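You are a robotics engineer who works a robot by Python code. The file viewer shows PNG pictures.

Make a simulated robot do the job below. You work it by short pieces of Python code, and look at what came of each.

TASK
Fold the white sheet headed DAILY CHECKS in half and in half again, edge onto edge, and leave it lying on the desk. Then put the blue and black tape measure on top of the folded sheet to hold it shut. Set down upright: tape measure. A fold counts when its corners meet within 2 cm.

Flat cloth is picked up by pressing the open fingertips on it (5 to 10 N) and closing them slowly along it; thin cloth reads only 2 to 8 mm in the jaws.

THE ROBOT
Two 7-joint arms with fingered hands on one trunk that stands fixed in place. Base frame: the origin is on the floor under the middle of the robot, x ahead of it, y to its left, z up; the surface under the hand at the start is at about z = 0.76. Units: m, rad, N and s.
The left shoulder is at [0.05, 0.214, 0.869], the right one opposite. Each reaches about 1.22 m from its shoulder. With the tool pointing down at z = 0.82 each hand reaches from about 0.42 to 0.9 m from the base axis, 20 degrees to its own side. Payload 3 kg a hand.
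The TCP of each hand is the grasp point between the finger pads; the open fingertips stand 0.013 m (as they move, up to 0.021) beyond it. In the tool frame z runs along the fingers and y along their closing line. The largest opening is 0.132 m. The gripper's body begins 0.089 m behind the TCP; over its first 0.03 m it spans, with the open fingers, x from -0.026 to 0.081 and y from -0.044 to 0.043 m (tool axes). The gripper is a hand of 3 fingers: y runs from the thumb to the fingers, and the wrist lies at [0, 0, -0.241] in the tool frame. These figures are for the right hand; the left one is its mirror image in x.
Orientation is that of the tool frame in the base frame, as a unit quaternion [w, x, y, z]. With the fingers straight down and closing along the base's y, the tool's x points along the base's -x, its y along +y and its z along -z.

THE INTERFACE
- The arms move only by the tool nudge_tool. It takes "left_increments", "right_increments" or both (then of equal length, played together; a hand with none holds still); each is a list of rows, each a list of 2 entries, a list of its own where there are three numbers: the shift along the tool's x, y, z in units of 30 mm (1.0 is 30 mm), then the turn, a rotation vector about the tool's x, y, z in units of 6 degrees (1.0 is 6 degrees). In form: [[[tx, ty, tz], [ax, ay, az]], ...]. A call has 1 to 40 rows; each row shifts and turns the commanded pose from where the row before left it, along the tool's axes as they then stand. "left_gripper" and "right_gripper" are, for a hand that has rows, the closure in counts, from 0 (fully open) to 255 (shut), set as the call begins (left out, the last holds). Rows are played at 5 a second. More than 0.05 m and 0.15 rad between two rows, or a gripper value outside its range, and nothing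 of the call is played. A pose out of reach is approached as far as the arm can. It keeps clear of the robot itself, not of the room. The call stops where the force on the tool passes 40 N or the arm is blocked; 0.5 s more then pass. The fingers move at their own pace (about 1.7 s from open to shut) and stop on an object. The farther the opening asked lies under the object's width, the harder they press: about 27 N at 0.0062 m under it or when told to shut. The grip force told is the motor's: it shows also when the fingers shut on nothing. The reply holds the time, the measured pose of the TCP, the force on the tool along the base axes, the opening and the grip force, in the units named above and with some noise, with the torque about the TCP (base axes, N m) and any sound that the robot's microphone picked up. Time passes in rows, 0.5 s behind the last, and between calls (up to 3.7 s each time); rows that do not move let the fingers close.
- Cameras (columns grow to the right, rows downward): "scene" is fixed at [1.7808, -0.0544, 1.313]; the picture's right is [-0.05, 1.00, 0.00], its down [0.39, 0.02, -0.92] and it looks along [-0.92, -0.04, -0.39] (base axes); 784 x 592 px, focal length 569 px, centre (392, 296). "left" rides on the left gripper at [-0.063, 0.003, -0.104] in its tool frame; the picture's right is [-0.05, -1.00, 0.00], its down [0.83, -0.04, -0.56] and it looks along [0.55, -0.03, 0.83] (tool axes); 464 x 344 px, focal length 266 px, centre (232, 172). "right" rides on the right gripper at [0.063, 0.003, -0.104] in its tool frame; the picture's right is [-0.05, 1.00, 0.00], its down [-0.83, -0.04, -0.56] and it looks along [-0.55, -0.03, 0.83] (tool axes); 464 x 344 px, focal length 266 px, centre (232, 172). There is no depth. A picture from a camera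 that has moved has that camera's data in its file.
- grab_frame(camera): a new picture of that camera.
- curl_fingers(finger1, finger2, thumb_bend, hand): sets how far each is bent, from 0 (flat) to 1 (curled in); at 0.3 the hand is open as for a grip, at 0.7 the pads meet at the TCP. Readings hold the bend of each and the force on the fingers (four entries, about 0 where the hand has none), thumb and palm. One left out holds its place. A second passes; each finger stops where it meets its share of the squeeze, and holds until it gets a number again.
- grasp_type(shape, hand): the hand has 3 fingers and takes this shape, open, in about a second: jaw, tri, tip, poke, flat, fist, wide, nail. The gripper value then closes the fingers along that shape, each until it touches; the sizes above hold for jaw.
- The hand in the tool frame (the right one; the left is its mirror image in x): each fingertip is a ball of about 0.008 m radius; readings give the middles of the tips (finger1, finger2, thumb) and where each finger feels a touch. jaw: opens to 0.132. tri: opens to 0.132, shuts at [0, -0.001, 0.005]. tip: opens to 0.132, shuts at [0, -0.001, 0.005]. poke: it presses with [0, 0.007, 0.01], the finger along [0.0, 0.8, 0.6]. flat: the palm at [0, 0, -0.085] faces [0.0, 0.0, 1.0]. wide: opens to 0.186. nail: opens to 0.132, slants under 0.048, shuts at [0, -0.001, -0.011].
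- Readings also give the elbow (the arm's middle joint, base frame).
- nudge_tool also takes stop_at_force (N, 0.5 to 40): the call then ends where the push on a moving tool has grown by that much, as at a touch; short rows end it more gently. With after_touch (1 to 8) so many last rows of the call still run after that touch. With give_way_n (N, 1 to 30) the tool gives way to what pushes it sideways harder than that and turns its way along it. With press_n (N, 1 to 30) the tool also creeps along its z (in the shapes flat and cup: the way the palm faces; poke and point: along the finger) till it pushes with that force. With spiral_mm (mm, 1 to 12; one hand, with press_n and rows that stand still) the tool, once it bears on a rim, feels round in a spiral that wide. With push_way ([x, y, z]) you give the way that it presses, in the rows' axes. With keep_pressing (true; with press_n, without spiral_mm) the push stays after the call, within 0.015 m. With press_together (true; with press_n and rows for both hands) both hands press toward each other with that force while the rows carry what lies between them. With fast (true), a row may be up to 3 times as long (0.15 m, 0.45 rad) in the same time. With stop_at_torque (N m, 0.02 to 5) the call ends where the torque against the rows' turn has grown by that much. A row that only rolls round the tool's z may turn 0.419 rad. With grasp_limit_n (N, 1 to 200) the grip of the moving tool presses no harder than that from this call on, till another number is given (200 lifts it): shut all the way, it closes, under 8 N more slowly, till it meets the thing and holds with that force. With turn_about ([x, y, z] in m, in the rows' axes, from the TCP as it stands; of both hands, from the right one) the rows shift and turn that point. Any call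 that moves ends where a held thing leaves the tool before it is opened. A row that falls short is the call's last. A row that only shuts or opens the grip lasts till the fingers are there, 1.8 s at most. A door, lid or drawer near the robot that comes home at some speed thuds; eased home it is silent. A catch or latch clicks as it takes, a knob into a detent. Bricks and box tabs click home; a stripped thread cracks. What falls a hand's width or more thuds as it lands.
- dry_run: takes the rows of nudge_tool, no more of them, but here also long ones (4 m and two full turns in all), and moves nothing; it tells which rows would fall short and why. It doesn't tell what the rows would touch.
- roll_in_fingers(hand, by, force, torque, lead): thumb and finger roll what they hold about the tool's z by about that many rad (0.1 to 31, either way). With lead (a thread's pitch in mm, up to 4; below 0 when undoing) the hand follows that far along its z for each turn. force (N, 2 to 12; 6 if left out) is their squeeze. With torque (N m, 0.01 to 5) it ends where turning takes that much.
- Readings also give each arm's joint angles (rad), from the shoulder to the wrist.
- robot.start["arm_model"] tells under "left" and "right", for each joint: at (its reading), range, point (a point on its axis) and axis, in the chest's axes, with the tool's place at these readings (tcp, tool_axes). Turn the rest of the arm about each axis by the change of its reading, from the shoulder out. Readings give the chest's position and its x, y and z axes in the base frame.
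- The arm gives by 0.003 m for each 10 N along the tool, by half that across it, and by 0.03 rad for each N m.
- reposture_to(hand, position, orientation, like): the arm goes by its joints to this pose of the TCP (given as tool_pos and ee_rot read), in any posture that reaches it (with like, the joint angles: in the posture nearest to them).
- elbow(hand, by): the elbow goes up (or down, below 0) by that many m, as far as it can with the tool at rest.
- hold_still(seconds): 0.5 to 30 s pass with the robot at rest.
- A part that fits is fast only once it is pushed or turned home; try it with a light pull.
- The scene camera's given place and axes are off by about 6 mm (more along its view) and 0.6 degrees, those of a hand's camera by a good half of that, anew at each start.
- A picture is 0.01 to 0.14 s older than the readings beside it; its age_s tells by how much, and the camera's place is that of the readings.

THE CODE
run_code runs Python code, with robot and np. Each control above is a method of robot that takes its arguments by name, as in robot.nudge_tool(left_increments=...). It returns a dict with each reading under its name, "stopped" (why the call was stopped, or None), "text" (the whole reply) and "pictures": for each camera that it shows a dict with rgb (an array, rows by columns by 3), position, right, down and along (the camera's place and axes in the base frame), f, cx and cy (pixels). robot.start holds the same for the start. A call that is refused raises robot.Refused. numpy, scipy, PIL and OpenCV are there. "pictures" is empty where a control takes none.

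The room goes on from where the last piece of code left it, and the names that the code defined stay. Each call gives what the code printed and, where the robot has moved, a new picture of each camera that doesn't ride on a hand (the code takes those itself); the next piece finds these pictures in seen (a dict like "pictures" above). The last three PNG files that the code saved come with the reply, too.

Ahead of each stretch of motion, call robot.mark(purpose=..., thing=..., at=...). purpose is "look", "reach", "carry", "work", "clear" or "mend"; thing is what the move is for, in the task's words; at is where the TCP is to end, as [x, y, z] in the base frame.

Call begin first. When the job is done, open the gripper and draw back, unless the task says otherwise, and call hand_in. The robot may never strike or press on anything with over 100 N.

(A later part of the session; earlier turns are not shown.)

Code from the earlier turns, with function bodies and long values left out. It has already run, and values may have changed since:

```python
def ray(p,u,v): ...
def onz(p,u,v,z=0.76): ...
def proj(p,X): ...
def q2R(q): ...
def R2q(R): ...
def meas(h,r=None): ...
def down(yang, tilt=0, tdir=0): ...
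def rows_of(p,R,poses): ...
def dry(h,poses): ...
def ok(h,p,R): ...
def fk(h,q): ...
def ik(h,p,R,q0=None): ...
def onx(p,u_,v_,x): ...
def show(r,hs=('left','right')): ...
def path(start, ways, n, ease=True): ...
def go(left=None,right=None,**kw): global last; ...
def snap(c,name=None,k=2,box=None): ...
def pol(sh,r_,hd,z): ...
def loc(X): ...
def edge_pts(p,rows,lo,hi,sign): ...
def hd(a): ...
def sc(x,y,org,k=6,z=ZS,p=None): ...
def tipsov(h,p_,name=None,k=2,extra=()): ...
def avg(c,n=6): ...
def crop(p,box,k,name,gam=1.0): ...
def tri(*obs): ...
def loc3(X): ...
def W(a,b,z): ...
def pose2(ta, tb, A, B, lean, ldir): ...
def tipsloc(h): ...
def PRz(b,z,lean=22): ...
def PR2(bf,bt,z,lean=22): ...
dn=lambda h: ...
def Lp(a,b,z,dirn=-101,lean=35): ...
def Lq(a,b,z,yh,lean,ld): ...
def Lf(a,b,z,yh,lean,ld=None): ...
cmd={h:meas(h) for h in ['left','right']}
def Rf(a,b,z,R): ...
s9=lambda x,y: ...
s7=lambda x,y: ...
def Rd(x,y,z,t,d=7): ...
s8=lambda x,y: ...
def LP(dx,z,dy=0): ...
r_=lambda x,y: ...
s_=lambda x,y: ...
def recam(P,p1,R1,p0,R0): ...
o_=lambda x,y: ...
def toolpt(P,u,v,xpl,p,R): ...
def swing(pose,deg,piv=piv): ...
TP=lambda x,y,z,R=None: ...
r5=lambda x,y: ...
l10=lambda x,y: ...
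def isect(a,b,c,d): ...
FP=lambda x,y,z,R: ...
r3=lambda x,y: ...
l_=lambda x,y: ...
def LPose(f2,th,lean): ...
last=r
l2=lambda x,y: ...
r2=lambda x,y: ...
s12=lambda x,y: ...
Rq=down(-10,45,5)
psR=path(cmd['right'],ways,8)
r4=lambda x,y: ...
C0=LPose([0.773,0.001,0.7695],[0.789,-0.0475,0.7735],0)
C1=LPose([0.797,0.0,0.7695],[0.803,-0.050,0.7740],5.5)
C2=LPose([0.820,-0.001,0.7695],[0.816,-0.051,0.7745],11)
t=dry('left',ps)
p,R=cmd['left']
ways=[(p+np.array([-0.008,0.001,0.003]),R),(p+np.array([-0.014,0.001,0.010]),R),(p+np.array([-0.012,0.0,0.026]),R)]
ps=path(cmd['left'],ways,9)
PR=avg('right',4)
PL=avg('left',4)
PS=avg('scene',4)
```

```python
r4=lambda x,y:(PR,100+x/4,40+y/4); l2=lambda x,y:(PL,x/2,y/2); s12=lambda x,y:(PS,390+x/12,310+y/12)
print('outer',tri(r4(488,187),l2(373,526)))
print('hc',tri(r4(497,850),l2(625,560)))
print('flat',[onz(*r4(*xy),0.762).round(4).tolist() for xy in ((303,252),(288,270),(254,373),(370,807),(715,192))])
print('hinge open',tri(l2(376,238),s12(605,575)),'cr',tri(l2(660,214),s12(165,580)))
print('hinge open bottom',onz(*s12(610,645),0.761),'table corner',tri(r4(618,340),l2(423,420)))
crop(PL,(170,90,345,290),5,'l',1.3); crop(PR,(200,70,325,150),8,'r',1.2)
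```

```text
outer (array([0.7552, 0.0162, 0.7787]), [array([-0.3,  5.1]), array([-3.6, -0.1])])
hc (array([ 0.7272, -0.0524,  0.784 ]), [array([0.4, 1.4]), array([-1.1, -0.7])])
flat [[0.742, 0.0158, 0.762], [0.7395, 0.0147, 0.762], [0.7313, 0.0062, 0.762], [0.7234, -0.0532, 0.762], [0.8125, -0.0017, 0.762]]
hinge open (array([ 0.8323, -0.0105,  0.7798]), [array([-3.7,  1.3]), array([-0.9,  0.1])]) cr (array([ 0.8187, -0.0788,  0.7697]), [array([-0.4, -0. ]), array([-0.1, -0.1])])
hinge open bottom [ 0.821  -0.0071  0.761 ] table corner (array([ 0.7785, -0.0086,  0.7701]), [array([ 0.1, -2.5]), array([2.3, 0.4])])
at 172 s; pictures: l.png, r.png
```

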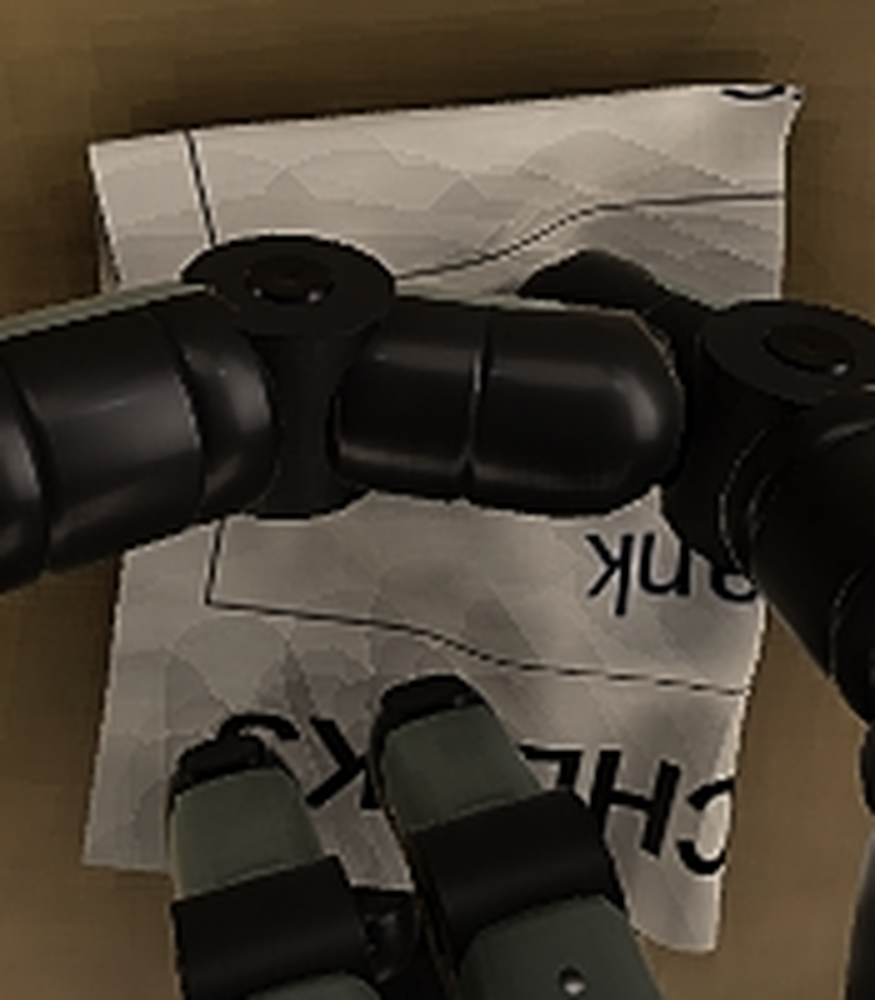

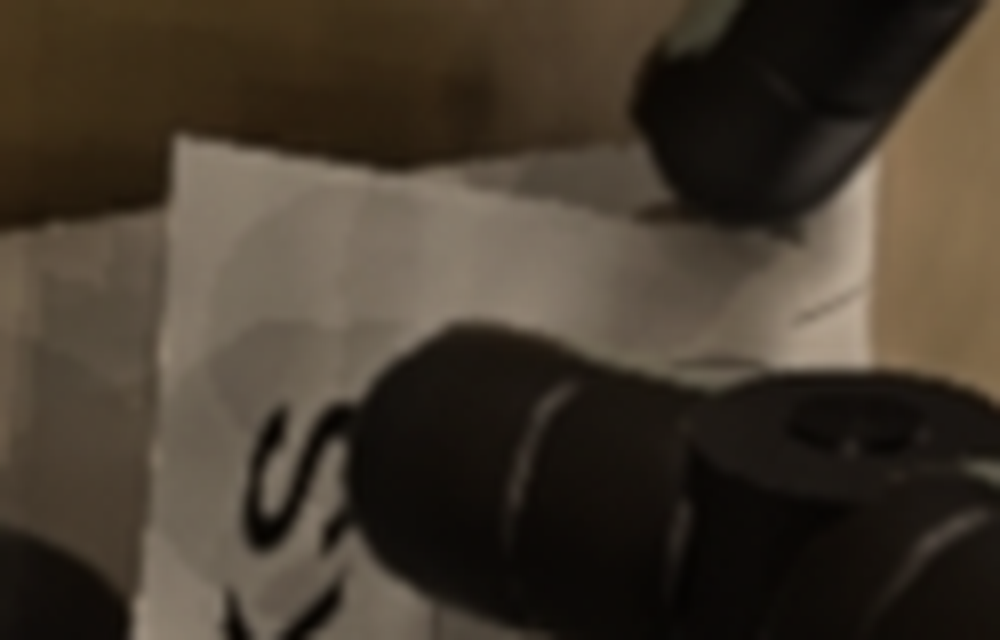

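```python
LT=np.array(last['left_fingertips']); cmd['left']=meas('left')
def LF(x,y,z,lean=13,dz=0.005,h=88):
    f=np.array([x,y,z]); return LPose(f,f-0.05*hd(h)+[0,0,dz],lean)
ways=[LF(0.812,-0.006,0.793,11.5),LF(0.829,-0.019,0.795),LF(0.833,-0.0215,0.786),LF(0.8235,-0.019,0.7715)]
ps=path(cmd['left'],ways[:3],9,ease=False)+path(ways[2],ways[3:],6)
t=dry('left',ps); print(t[:500])
if 'short' not in t:
    robot.mark(purpose='work',thing='white sheet headed DAILY CHECKS',at=ways[-1][0].round(4).tolist())
    go(left=ps); show(last,['right'])
    robot.grab_frame(camera='scene')
    PR=avg('right',4); PL=avg('left',4); PS=avg('scene',4)
    crop(PR,(100,40,330,260),4,'r',1.1); crop(PL,(150,90,365,310),4,'l'); crop(PS,(390,310,470,375),12,'s')
```

```text
every row is in reach
left fingertips at the last pose, as now bent (base frame): [[0.829, -0.062, 0.808], [0.823, -0.017, 0.772], [0.822, -0.07, 0.777]]
t 174.9 stopped None
left pos [0.8262, -0.043, 0.7808] F [0.4, -0.4, 1.4] T [0.03, -0.02, -0.01] w 0.0178 g 0.1 ff [0.0, 0.0, 0.1, 0.0, 0.0, 0.0]
  tips [[0.8272, -0.0611, 0.8087], [0.8224, -0.0164, 0.7722], [0.8204, -0.069, 0.7775]] bend [0.9, 0.6, 0.39]
t 174.9 stopped None
right pos [0.7473, -0.0123, 0.7804] F [1.8, 0.5, 15.1] T [0.03, 0.06, -0.01] w 0.0124 g 0.1 ff [0.1, 0.0, 0.0, 0.0, 0.0, 0.1]
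  tips [[0.762, -0.003, 0.7885], [0.7593, -0.0268, 0.7838], [0.7402, -0.0096, 0.77]] bend [0.67, 0.66, 0.66]
at 175 s; pictures: scene, r.png, l.png, s.png
```

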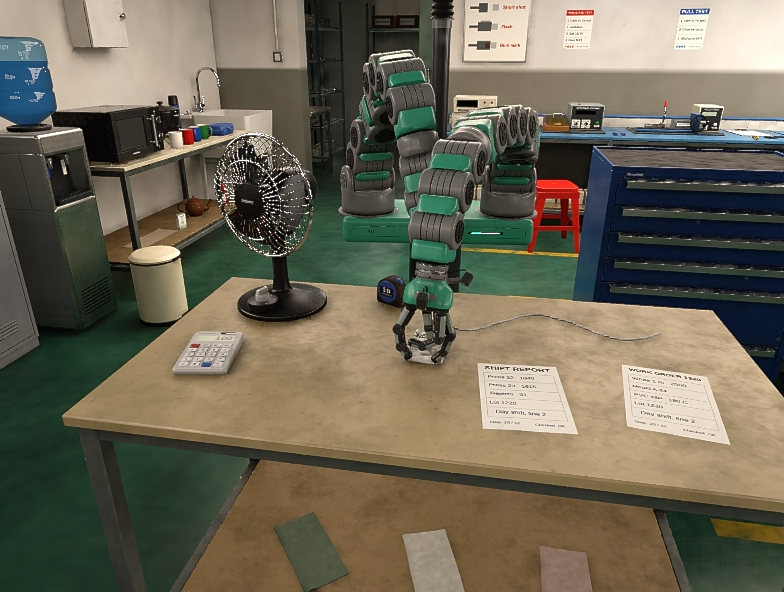

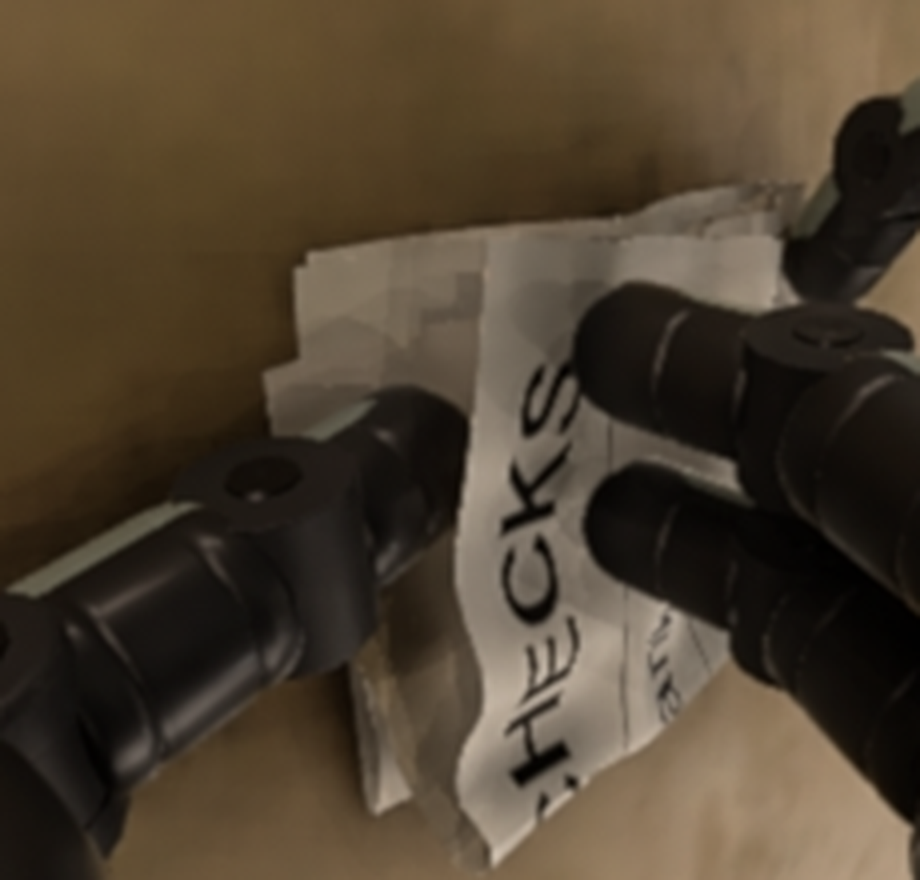

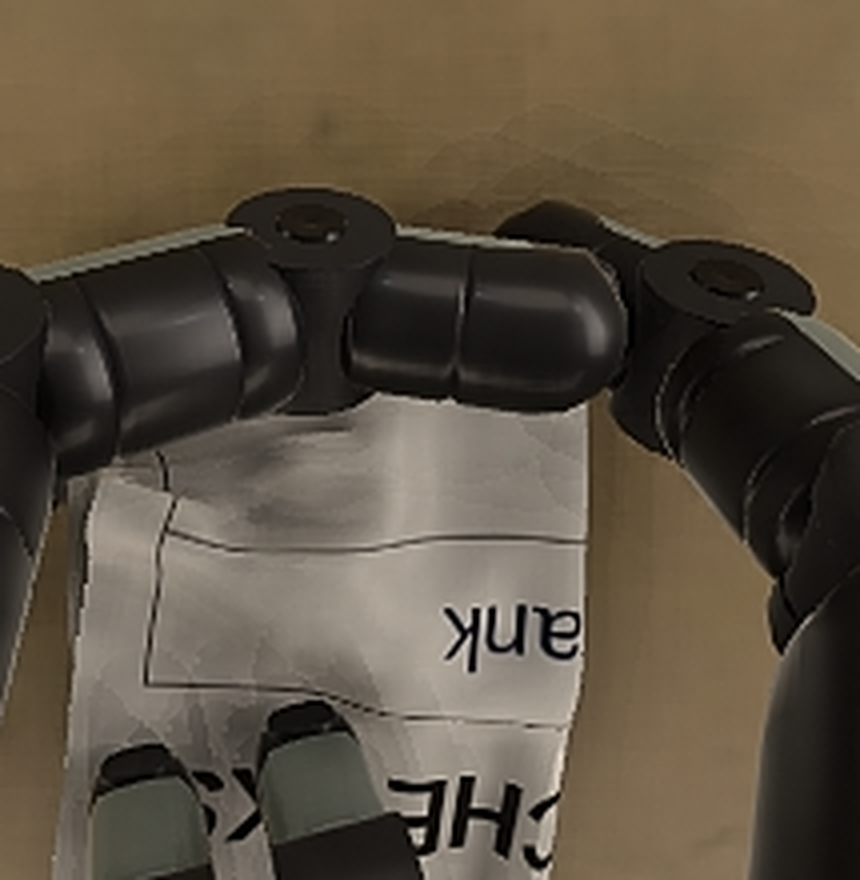

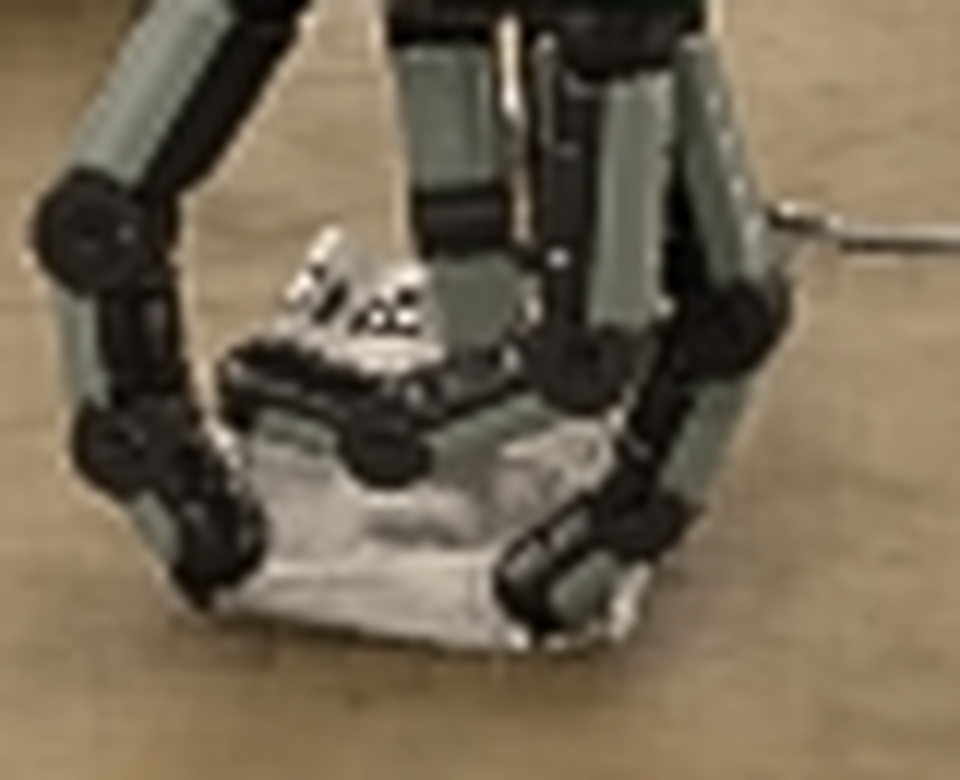

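```python
s12=lambda x,y:(PS,390+x/12,310+y/12)
print([onz(*s12(*xy),0.761).round(4).tolist() for xy in ((520,648),(625,642),(215,608),(380,632))])
cmd['left']=meas('left')
go(left=[cmd['left']]*6,press_n=18,push_way=dn('left'),keep_pressing=True); show(last,['right']); print(last.get('left_touch'))
robot.grab_frame(camera='scene')
PR=avg('right',4); PL=avg('left',4); PS=avg('scene',4)
crop(PR,(100,40,330,260),4,'r',1.1); crop(PL,(150,90,365,310),4,'l'); crop(PS,(390,310,470,375),12,'s')
```

```text
[[0.8226, -0.0215, 0.761], [0.8199, -0.0046, 0.761], [0.8121, -0.0707, 0.761], [0.8186, -0.0439, 0.761]]
t 176.6 stopped None
left pos [0.83, -0.0422, 0.7768] F [1.2, 2.4, 15.4] T [0.37, 0.09, -0.05] w 0.0175 g 5.9 ff [0.1, 11.3, 0.1, 0.0, 0.1, 0.0]
  tips [[0.8308, -0.0605, 0.8046], [0.8253, -0.016, 0.77], [0.8242, -0.0682, 0.7732]] bend [0.9, 0.61, 0.39]
t 176.6 stopped None
right pos [0.7473, -0.0124, 0.7806] F [1.7, 1.2, 15.4] T [0.04, 0.07, -0.01] w 0.0123 g 0.1 ff [0.0, 0.0, 0.0, 0.0, 0.0, 0.0]
  tips [[0.762, -0.0031, 0.7888], [0.7593, -0.0269, 0.784], [0.7403, -0.0097, 0.7702]] bend [0.67, 0.66, 0.66]
[None, [0.0161, 0.0222, 0.0117], None]
at 177 s; pictures: scene, r.png, l.png, s.png
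```

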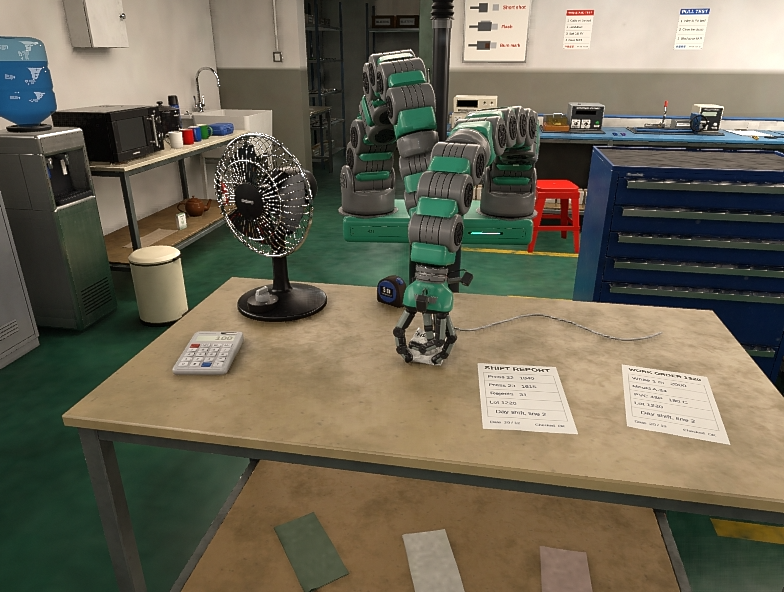

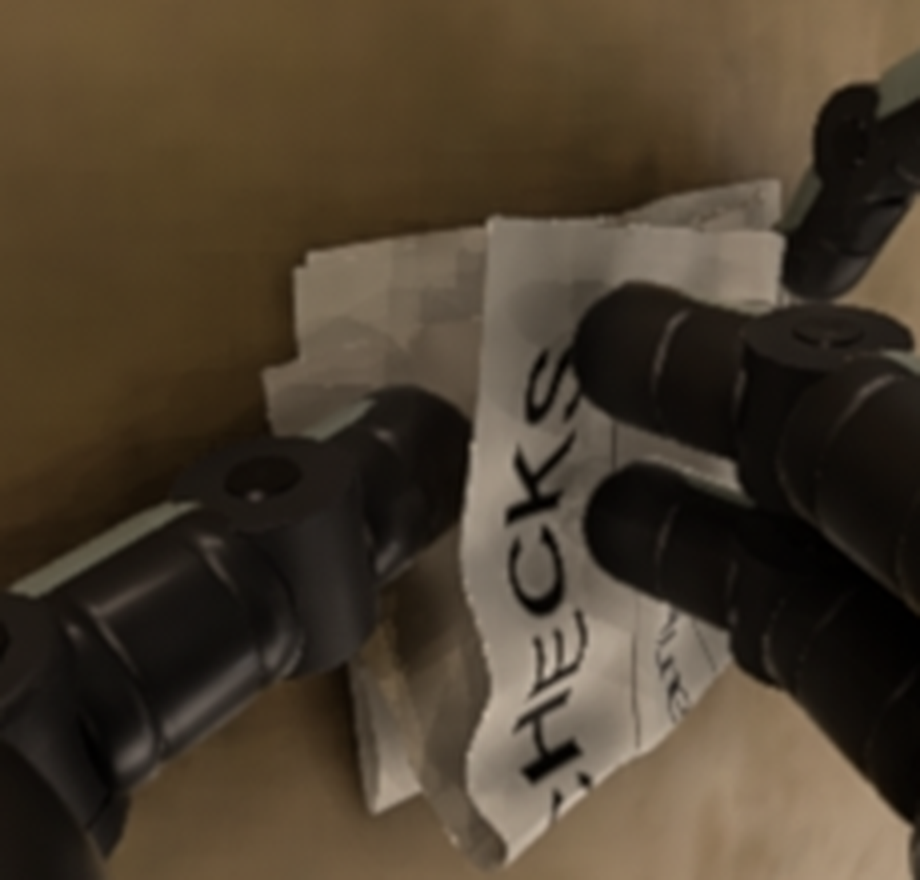

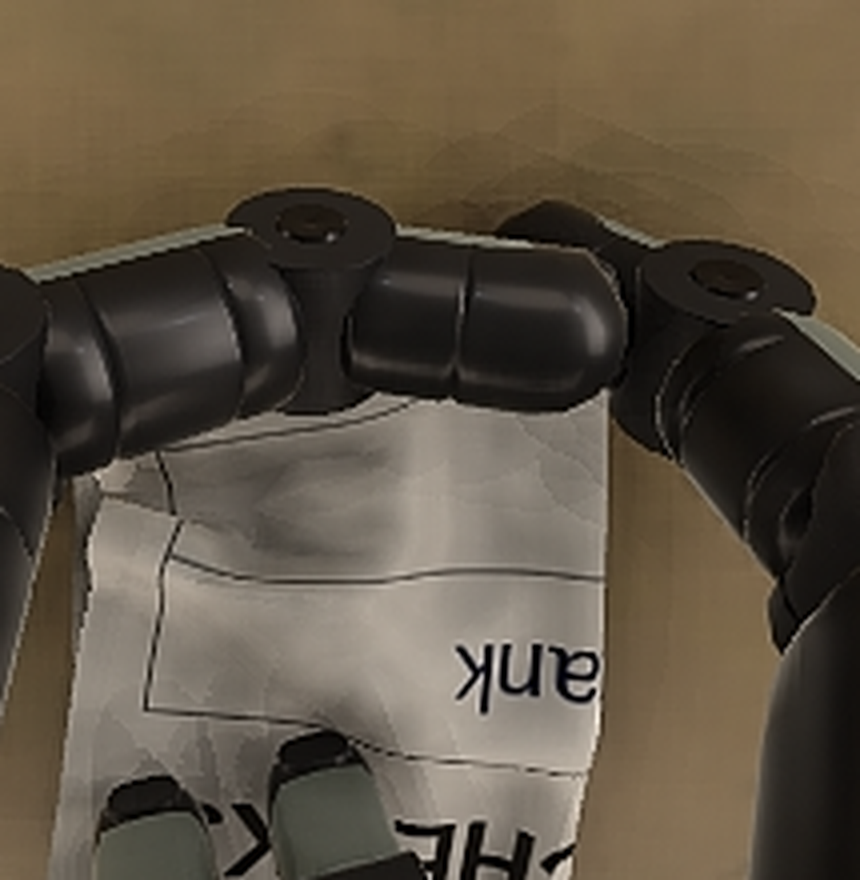

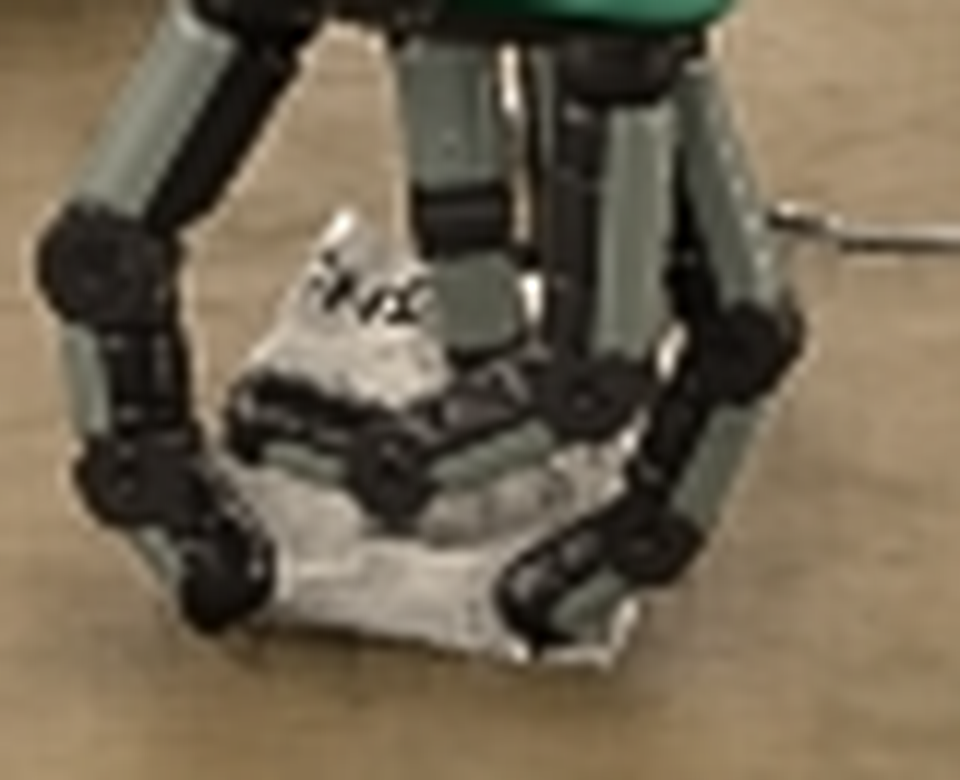

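```python
def hop(ways,n,**kw):
    ps=path(cmd['left'],ways,n); go(left=ps,**kw)
    if last['stopped'] and 'held thing' in last['stopped']:
        p=meas('left')[0]; k=int(np.argmin([np.linalg.norm(q[0]-p) for q in ps[:len(ps)*2//3]]))
        go(left=ps[k+1:])
p,R=meas('left'); cmd['left']=(p-np.array([0,0,0.006]),R)
robot.mark(purpose='work',thing='white sheet headed DAILY CHECKS',at=LF(0.8185,-0.040,0.770,13,0.007)[0].round(4).tolist())
hop([LF(0.8245,-0.018,0.781,13,0.006),LF(0.820,-0.038,0.784,13,0.007),LF(0.8175,-0.040,0.7725,13,0.007)],10)
if not last['stopped']:
    go(left=[cmd['left']]*5,press_n=18,push_way=dn('left'),keep_pressing=True); show(last,['right']); print(last.get('left_touch'))
robot.grab_frame(camera='scene')
PR=avg('right',4); PL=avg('left',4); PS=avg('scene',4)
crop(PR,(100,40,330,260),4,'r',1.1); crop(PL,(110,90,365,344),4,'l'); crop(PS,(390,310,470,375),12,'s')
```

```text
t 178.4 stopped stopped in row 7 (left hand): the held thing left the tool; the commanded pose is now the measured one
left pos [0.8236, -0.0504, 0.7888] F [0.1, 0.3, 0.3] T [0.02, 0.0, 0.02] w 0.0175 g 0.1 ff [0.0, 0.1, 0.0, 0.1, 0.1, 0.0]
  tips [[0.8247, -0.0675, 0.8173], [0.8192, -0.0258, 0.7799], [0.818, -0.0766, 0.7864]] bend [0.9, 0.61, 0.39]
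t 179.9 stopped None
left pos [0.8228, -0.0644, 0.7822] F [-0.3, 0.4, 1.0] T [0.02, -0.03, 0.02] w 0.0175 g 0.1 ff [0.0, 0.0, 0.1, 0.0, 0.1, 0.0]
  tips [[0.8239, -0.0816, 0.8107], [0.8184, -0.0397, 0.7734], [0.8172, -0.0905, 0.7797]] bend [0.9, 0.61, 0.39]
t 181.2 stopped None
left pos [0.8249, -0.0627, 0.7744] F [0.5, 3.0, 14.2] T [0.35, 0.1, -0.05] w 0.0175 g 4.4 ff [0.0, 8.9, 0.0, 0.0, 0.1, 0.1]
  tips [[0.8259, -0.0801, 0.8028], [0.8194, -0.0388, 0.7695], [0.8193, -0.0888, 0.7717]] bend [0.9, 0.63, 0.39]
t 181.2 stopped None
right pos [0.7484, -0.0121, 0.7824] F [2.1, 0.6, 16.1] T [-0.01, 0.06, 0.02] w 0.0121 g 0.0 ff [0.1, 0.0, 0.1, 0.1, 0.0, 0.0]
  tips [[0.7631, -0.0028, 0.7906], [0.7604, -0.0266, 0.7858], [0.7403, -0.009, 0.7708]] bend [0.67, 0.66, 0.66]
[None, [0.0159, 0.0199, 0.0099], None]
at 181 s; pictures: scene, r.png, l.png, s.png
```

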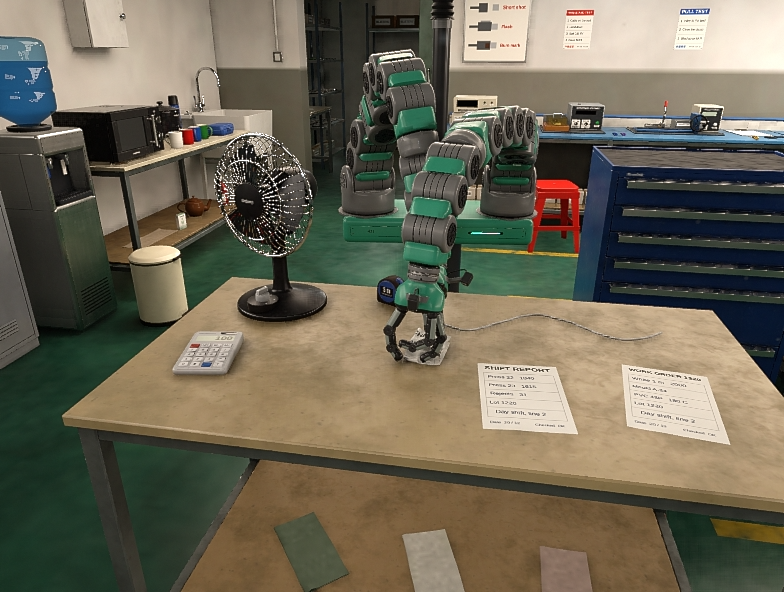

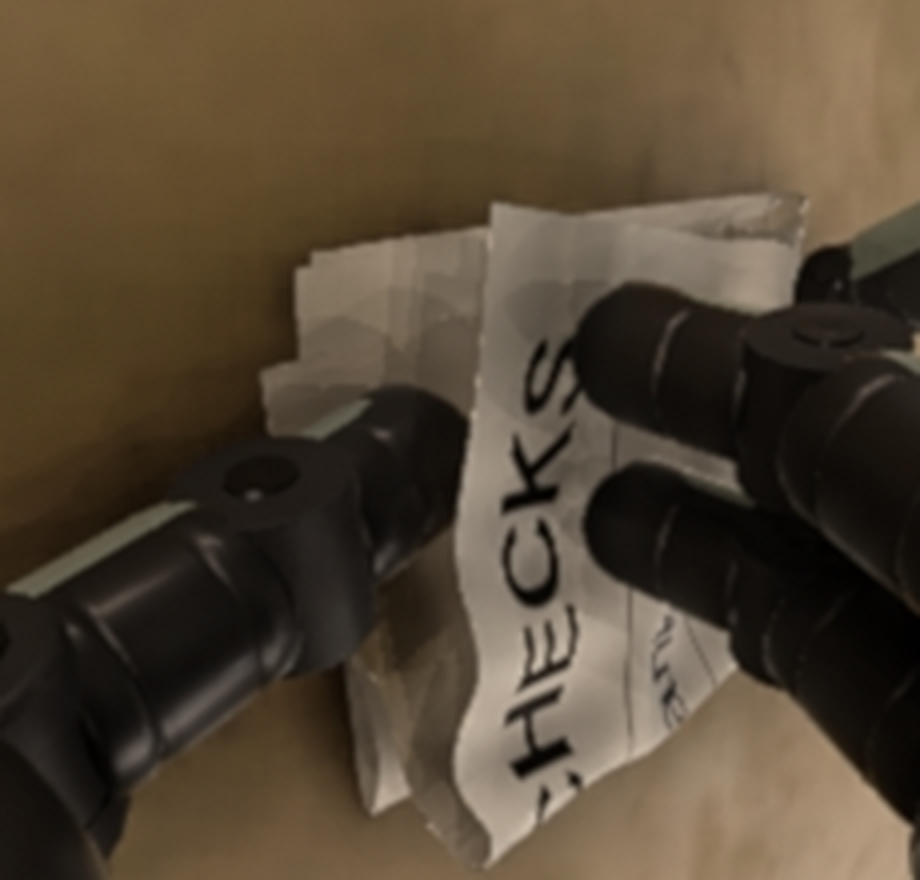

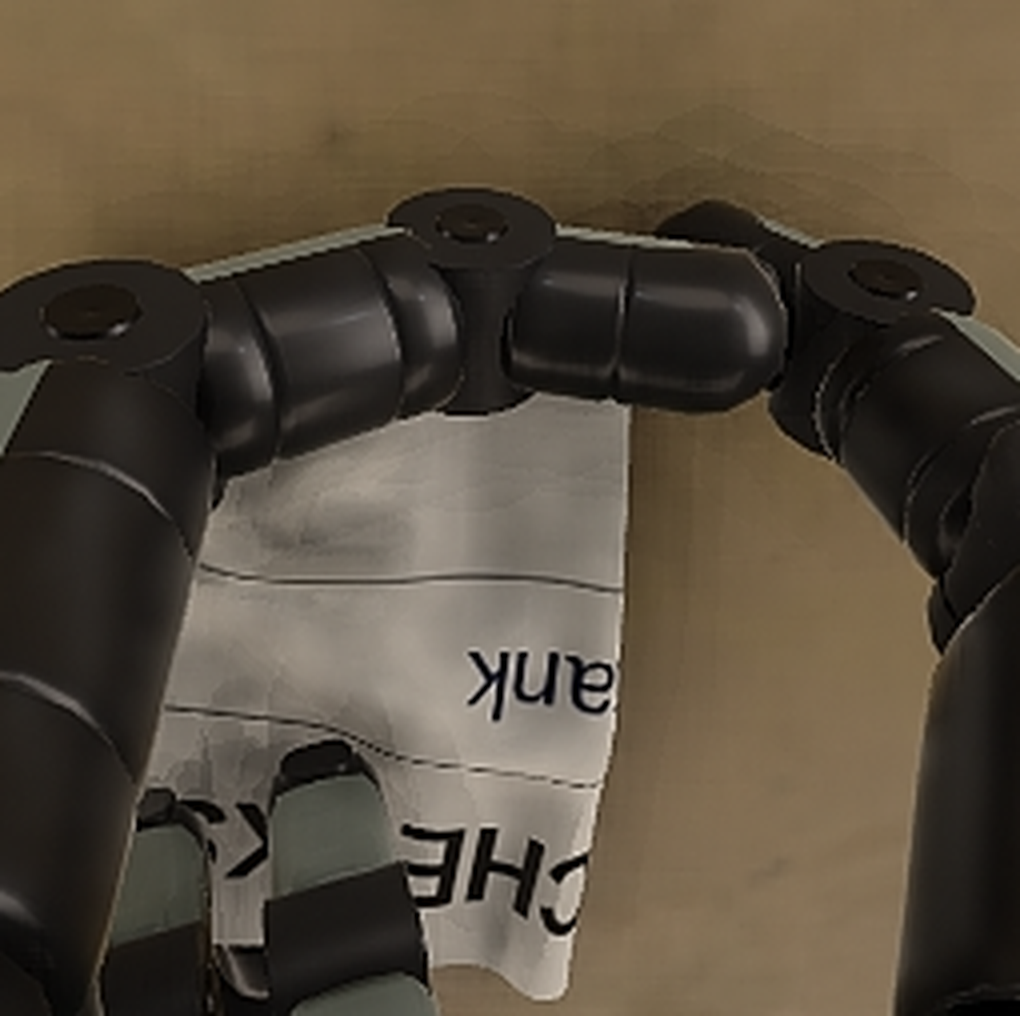

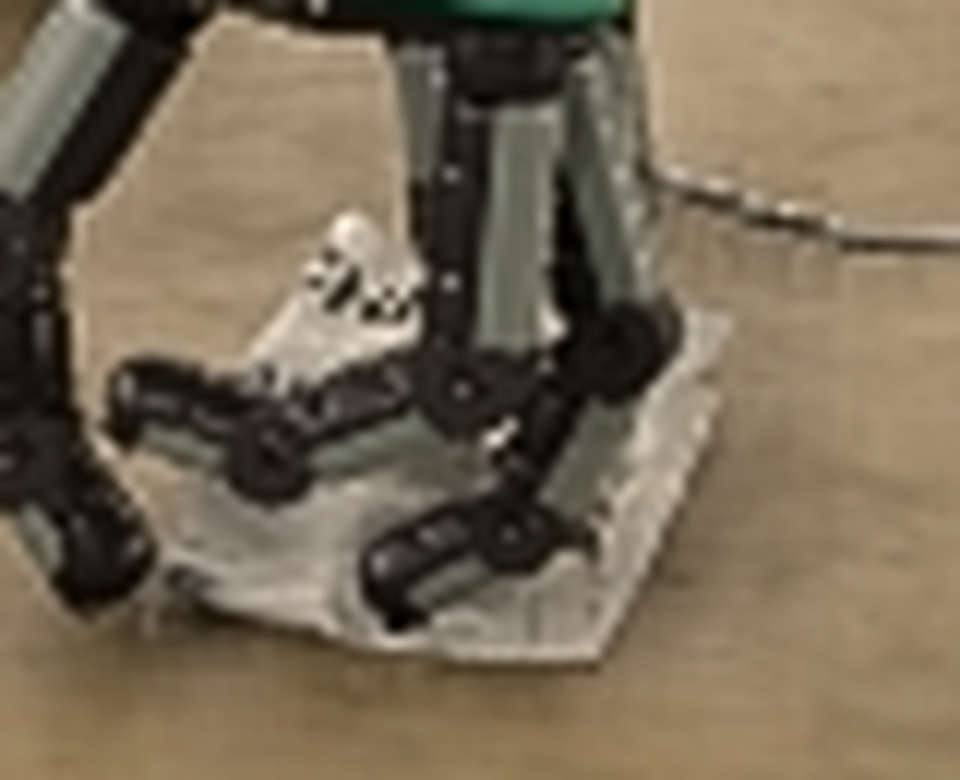

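```python
p,R=meas('right'); cmd['right']=(p-np.array([0,0,0.007]),R)
TH=np.array([0,-0.0152,0.0042])
ways=[(p+np.array([-0.002,0,0.003]),R),TP(0.715,-0.008,0.780,down(-10,44,5)),TP(0.690,-0.020,0.815,down(-10,38,5))]
ps=[ways[0]]+path(ways[0],ways[1:],10)
robot.mark(purpose='clear',thing='white sheet headed DAILY CHECKS',at=ways[-1][0].round(4).tolist())
go(right=ps); show(last,['left'])
robot.grab_frame(camera='scene')
PR=avg('right',4); PL=avg('left',4); PS=avg('scene',4)
crop(PR,(130,20,360,240),4,'r',1.1); crop(PL,(110,90,365,344),4,'l'); crop(PS,(390,310,470,375),12,'s')
```

```text
t 183.8 stopped None
right pos [0.6968, -0.0257, 0.828] F [0.1, -0.8, 0.6] T [-0.02, 0.01, -0.01] w 0.012 g 0.2 ff [0.0, 0.1, 0.0, 0.0, 0.1, 0.1]
  tips [[0.7125, -0.0165, 0.8341], [0.709, -0.0403, 0.8299], [0.6873, -0.0221, 0.8157]] bend [0.67, 0.66, 0.66]
t 183.8 stopped None
left pos [0.8244, -0.0625, 0.7739] F [-0.5, 6.2, 17.5] T [0.28, 0.1, -0.05] w 0.0174 g 5.5 ff [0.0, 8.8, 0.1, 0.0, 2.4, 0.1]
  tips [[0.8254, -0.0799, 0.8023], [0.8182, -0.0393, 0.7689], [0.8188, -0.0886, 0.7712]] bend [0.9, 0.64, 0.39]
at 184 s; pictures: scene, r.png, l.png, s.png
```

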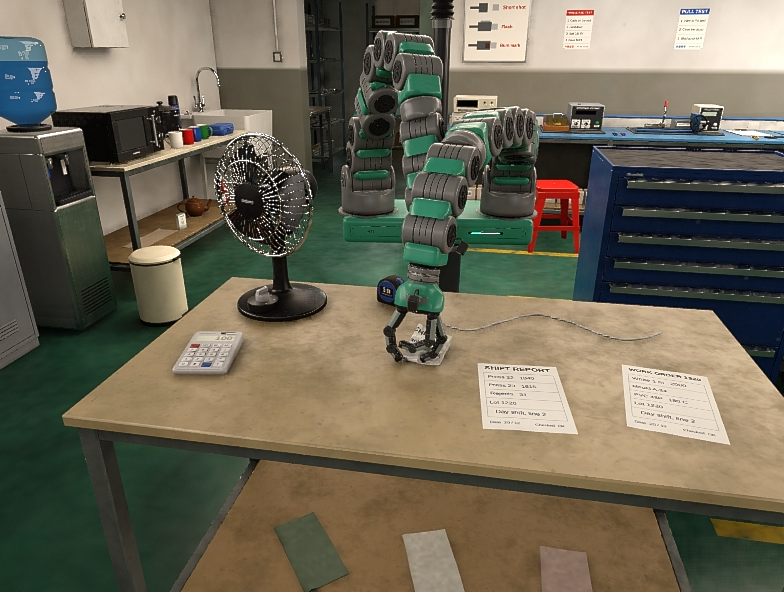

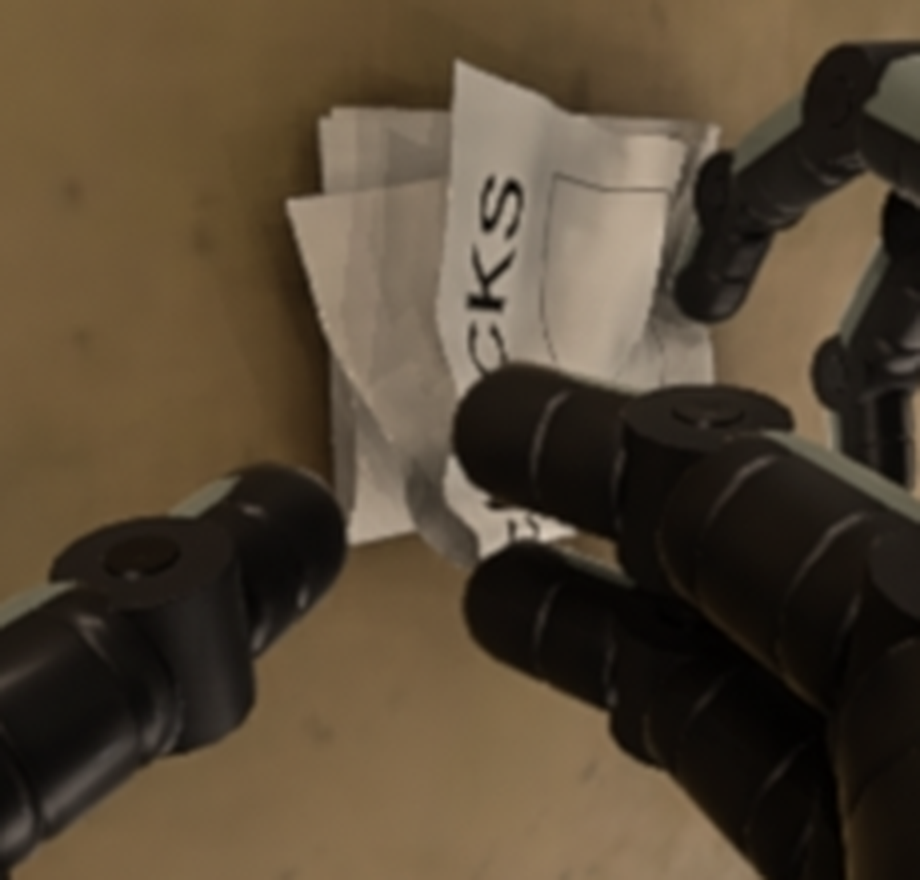

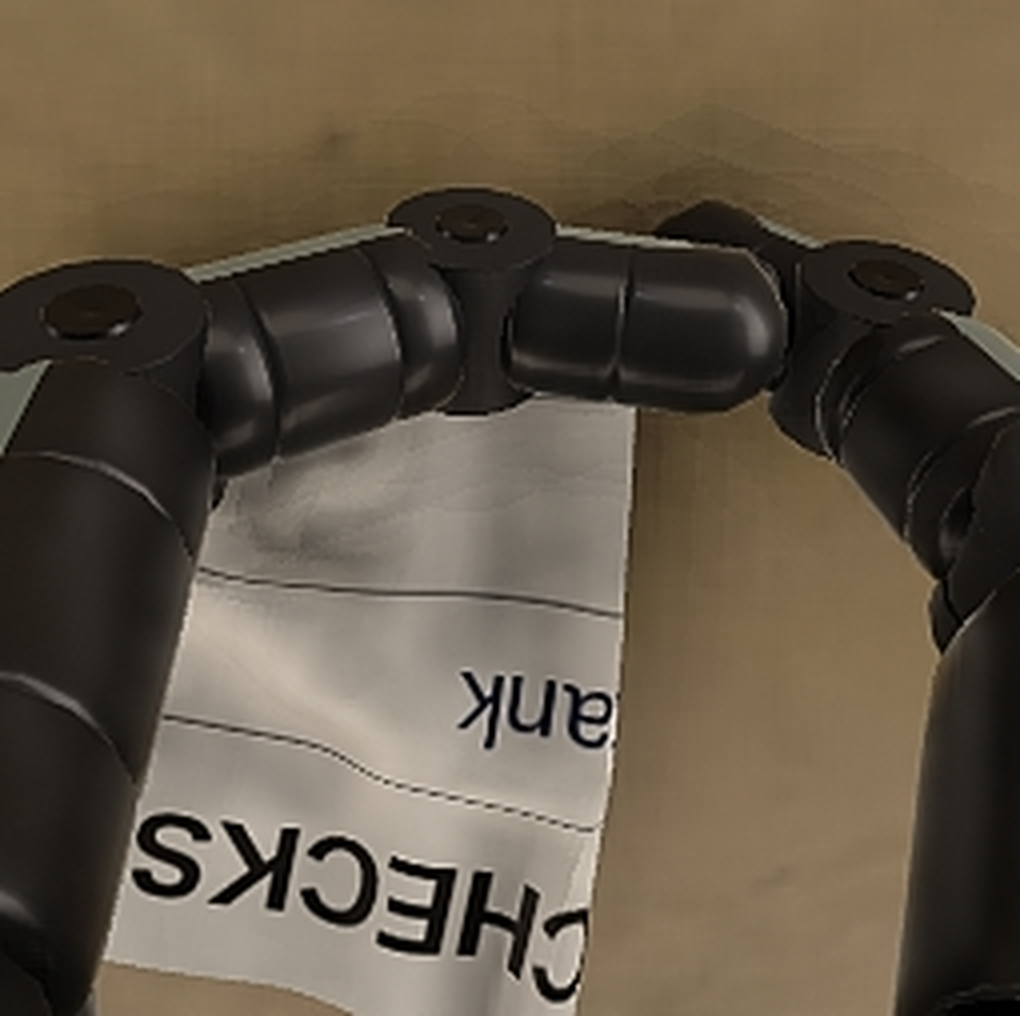

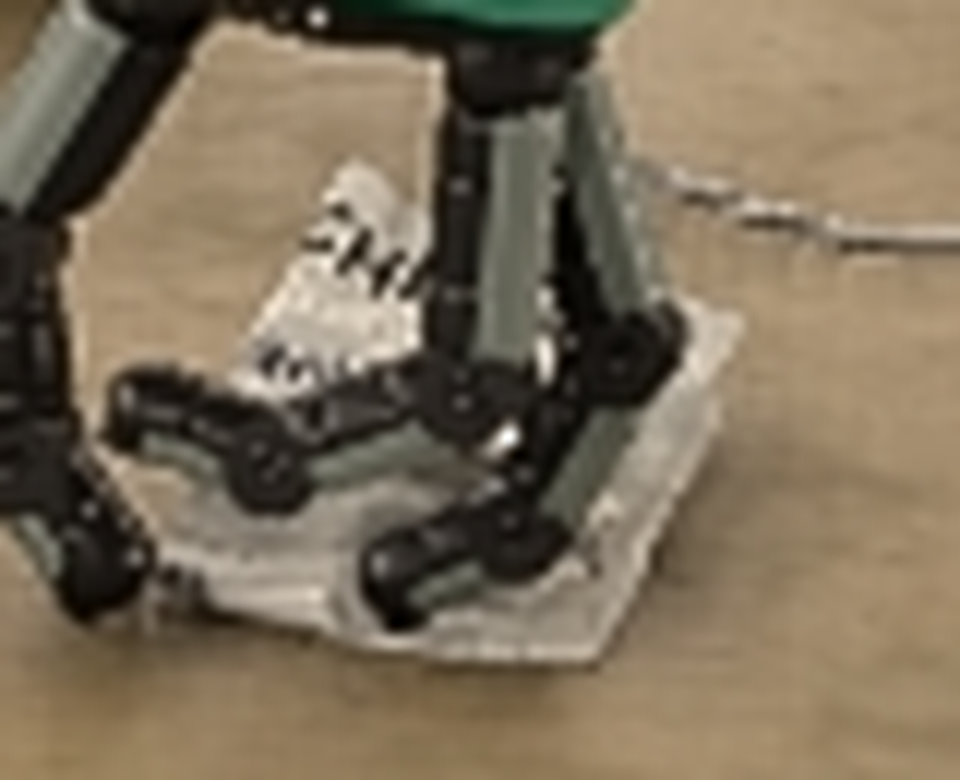

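```python
r4=lambda x,y:(PR,130+x/4,20+y/4); l4=lambda x,y:(PL,110+x/4,90+y/4); s12=lambda x,y:(PS,390+x/12,310+y/12)
for z in (0.762,0.767):
    print(z,[onz(*r4(*xy),z).round(4)[:2].tolist() for xy in ((331,108),(320,118),(287,200),(350,546),(718,128))])
print('outer',[onz(*r4(457,60),z).round(4).tolist() for z in (0.775,0.785,0.795)])
print('outer edge at left finger',[onz(*l4(105,958),z).round(4).tolist() for z in (0.775,0.785,0.795)])
print('S',tri(r4(503,205),l4(175,858)))
print('hc',tri(r4(468,567),s12(350,160)))
print('hinge',[onz(*s12(*xy),0.762).round(4)[:2].tolist() for xy in ((598,660),(420,655),(300,620),(160,600),(742,318))])
crop(PR,(260,35,325,125),11,'r',1.2); crop(PL,(0,0,464,344),2,'l')
```

```text
0.762 [[0.7422, 0.0174], [0.7397, 0.0165], [0.7299, 0.0069], [0.7223, -0.0527], [0.8318, -0.0097]]
0.767 [[0.739, 0.0178], [0.7367, 0.017], [0.7272, 0.0077], [0.7198, -0.0501], [0.8259, -0.0084]]
outer [[0.7585, 0.0192, 0.775], [0.7505, 0.0201, 0.785], [0.7426, 0.0209, 0.795]]
outer edge at left finger [[0.7404, 0.0078, 0.775], [0.7511, 0.0017, 0.785], [0.7618, -0.0045, 0.795]]
S (array([ 0.7585, -0.0054,  0.7778]), [array([-0.7,  4.2]), array([-5.1, -0.2])])
hc (array([ 0.7229, -0.0486,  0.798 ]), [array([0.7, 2.4]), array([0.6, 0.3])])
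hinge [[0.8276, -0.0092], [0.8274, -0.0376], [0.8171, -0.0569], [0.8117, -0.0796], [0.7072, 0.0194]]
at 184 s; pictures: r.png, l.png
```

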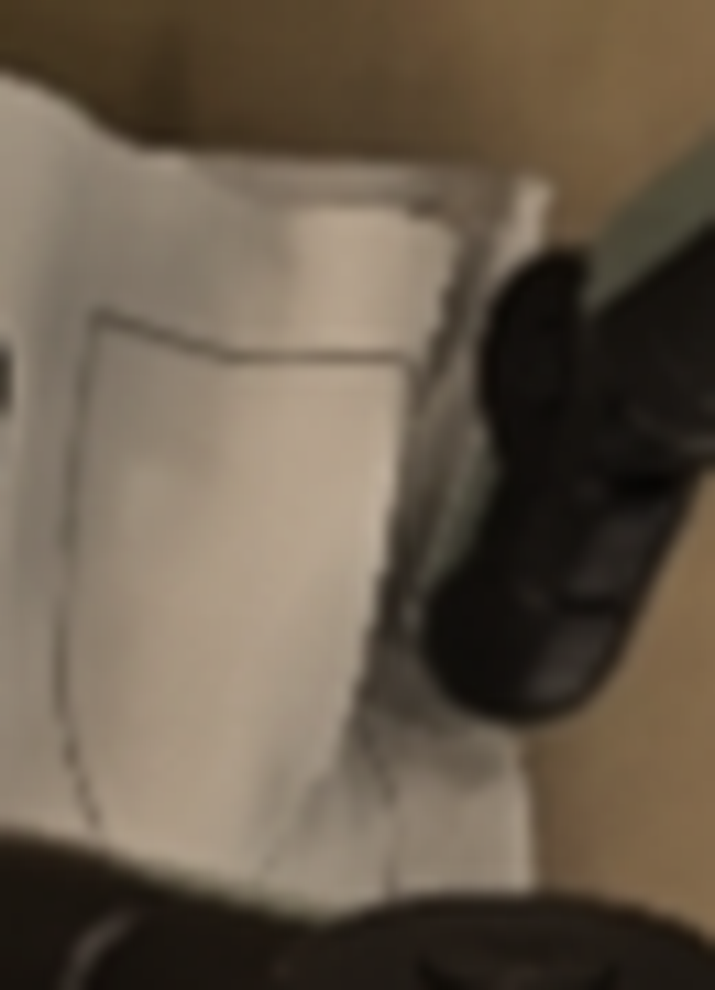

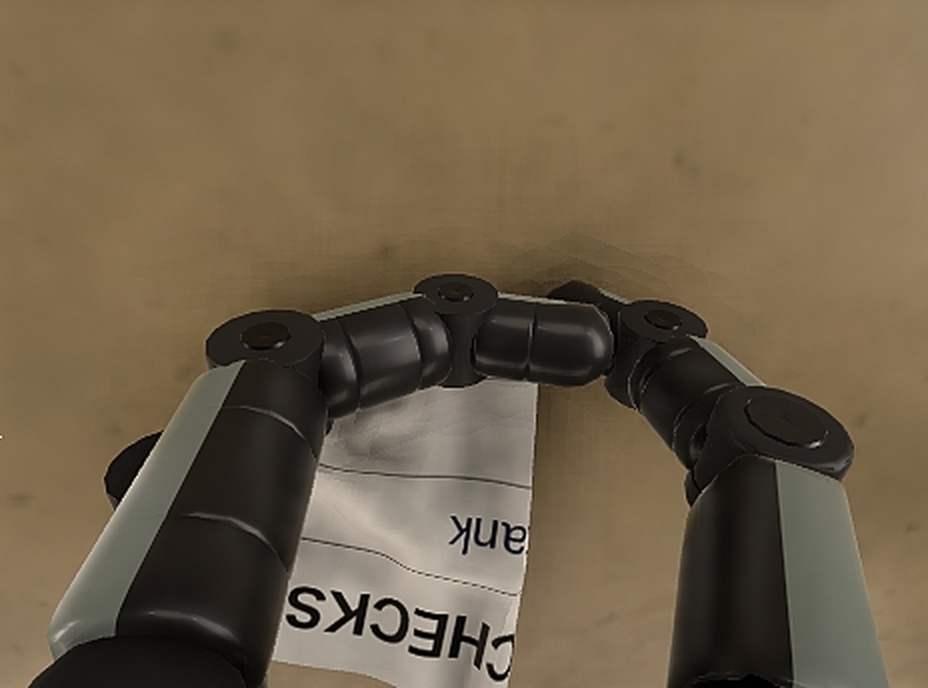

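```python
p,R=meas('left'); cmd['left']=(p-np.array([0,0,0.007]),R)
LT=np.array([[-0.012,0.0255,0.005],[0.0125,0.0255,0.005],[0,-0.025,0.004]])
E=lambda dz,dx=0:LPose([0.8235+dx,-0.017,0.770+dz],[0.8115+dx,-0.0665,0.7725+dz],12)
robot.mark(purpose='mend',thing='white sheet headed DAILY CHECKS',at=E(0)[0].round(4).tolist())
go(left=path(cmd['left'],[(p+np.array([0,0.002,0.012]),R)],4))
cmd['left']=meas('left') if last['stopped'] else cmd['left']
ps=path(cmd['left'],[E(0.017),E(0.002)],9)
t=dry('left',ps); print(t[:300])
if 'short' not in t:
    go(left=ps,left_gripper=190)
    if not last['stopped']:
        go(left=[cmd['left']]*5,press_n=18,push_way=dn('left'),keep_pressing=True); print(last.get('left_touch'))
robot.grab_frame(camera='scene')
PR=avg('right',4); PL=avg('left',4); PS=avg('scene',4)
crop(PR,(130,20,360,240),4,'r',1.1); crop(PL,(110,90,365,344),4,'l'); crop(PS,(390,310,470,375),12,'s')
```

```text
t 184.7 stopped stopped in row 3 (left hand): the held thing left the tool; the commanded pose is now the measured one
left pos [0.8233, -0.0619, 0.7748] F [-0.7, -1.2, 2.8] T [0.01, 0.01, 0.03] w 0.0176 g 0.4 ff [0.0, 0.9, 0.0, 0.0, 0.1, 0.1]
  tips [[0.8244, -0.0792, 0.8032], [0.8175, -0.0398, 0.7689], [0.8177, -0.088, 0.7722]] bend [0.9, 0.63, 0.39]
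every row is in reach
left fingertips at the last pose, as now bent (base frame): [[0.82, -0.065, 0.805], [0.822, -0.021, 0.775], [0.812, -0.069, 0.774]]
t 186.9 stopped None
left pos [0.823, -0.0445, 0.7792] F [-0.3, 0.6, -0.1] T [0.0, -0.01, 0.03] w 0.0343 g 0.2 ff [0.0, 0.0, 0.0, 0.0, 0.1, 0.0]
  tips [[0.8451, -0.0285, 0.7772], [0.8244, -0.0177, 0.7719], [0.8123, -0.0674, 0.775]] bend [0.6, 0.6, 0.6]
t 188.2 stopped None
left pos [0.8234, -0.0447, 0.776] F [-0.3, 0.5, 17.6] T [0.28, 0.08, -0.02] w 0.0335 g 0.0 ff [0.0, 6.4, 0.0, 0.0, 2.7, 0.0]
  tips [[0.8464, -0.0277, 0.7741], [0.8251, -0.0189, 0.7698], [0.8124, -0.0682, 0.7714]] bend [0.6, 0.61, 0.6]
[None, [0.0158, 0.0233, 0.0131], [0.0046, -0.0288, 0.0131]]
at 188 s; pictures: scene, r.png, l.png, s.png
```

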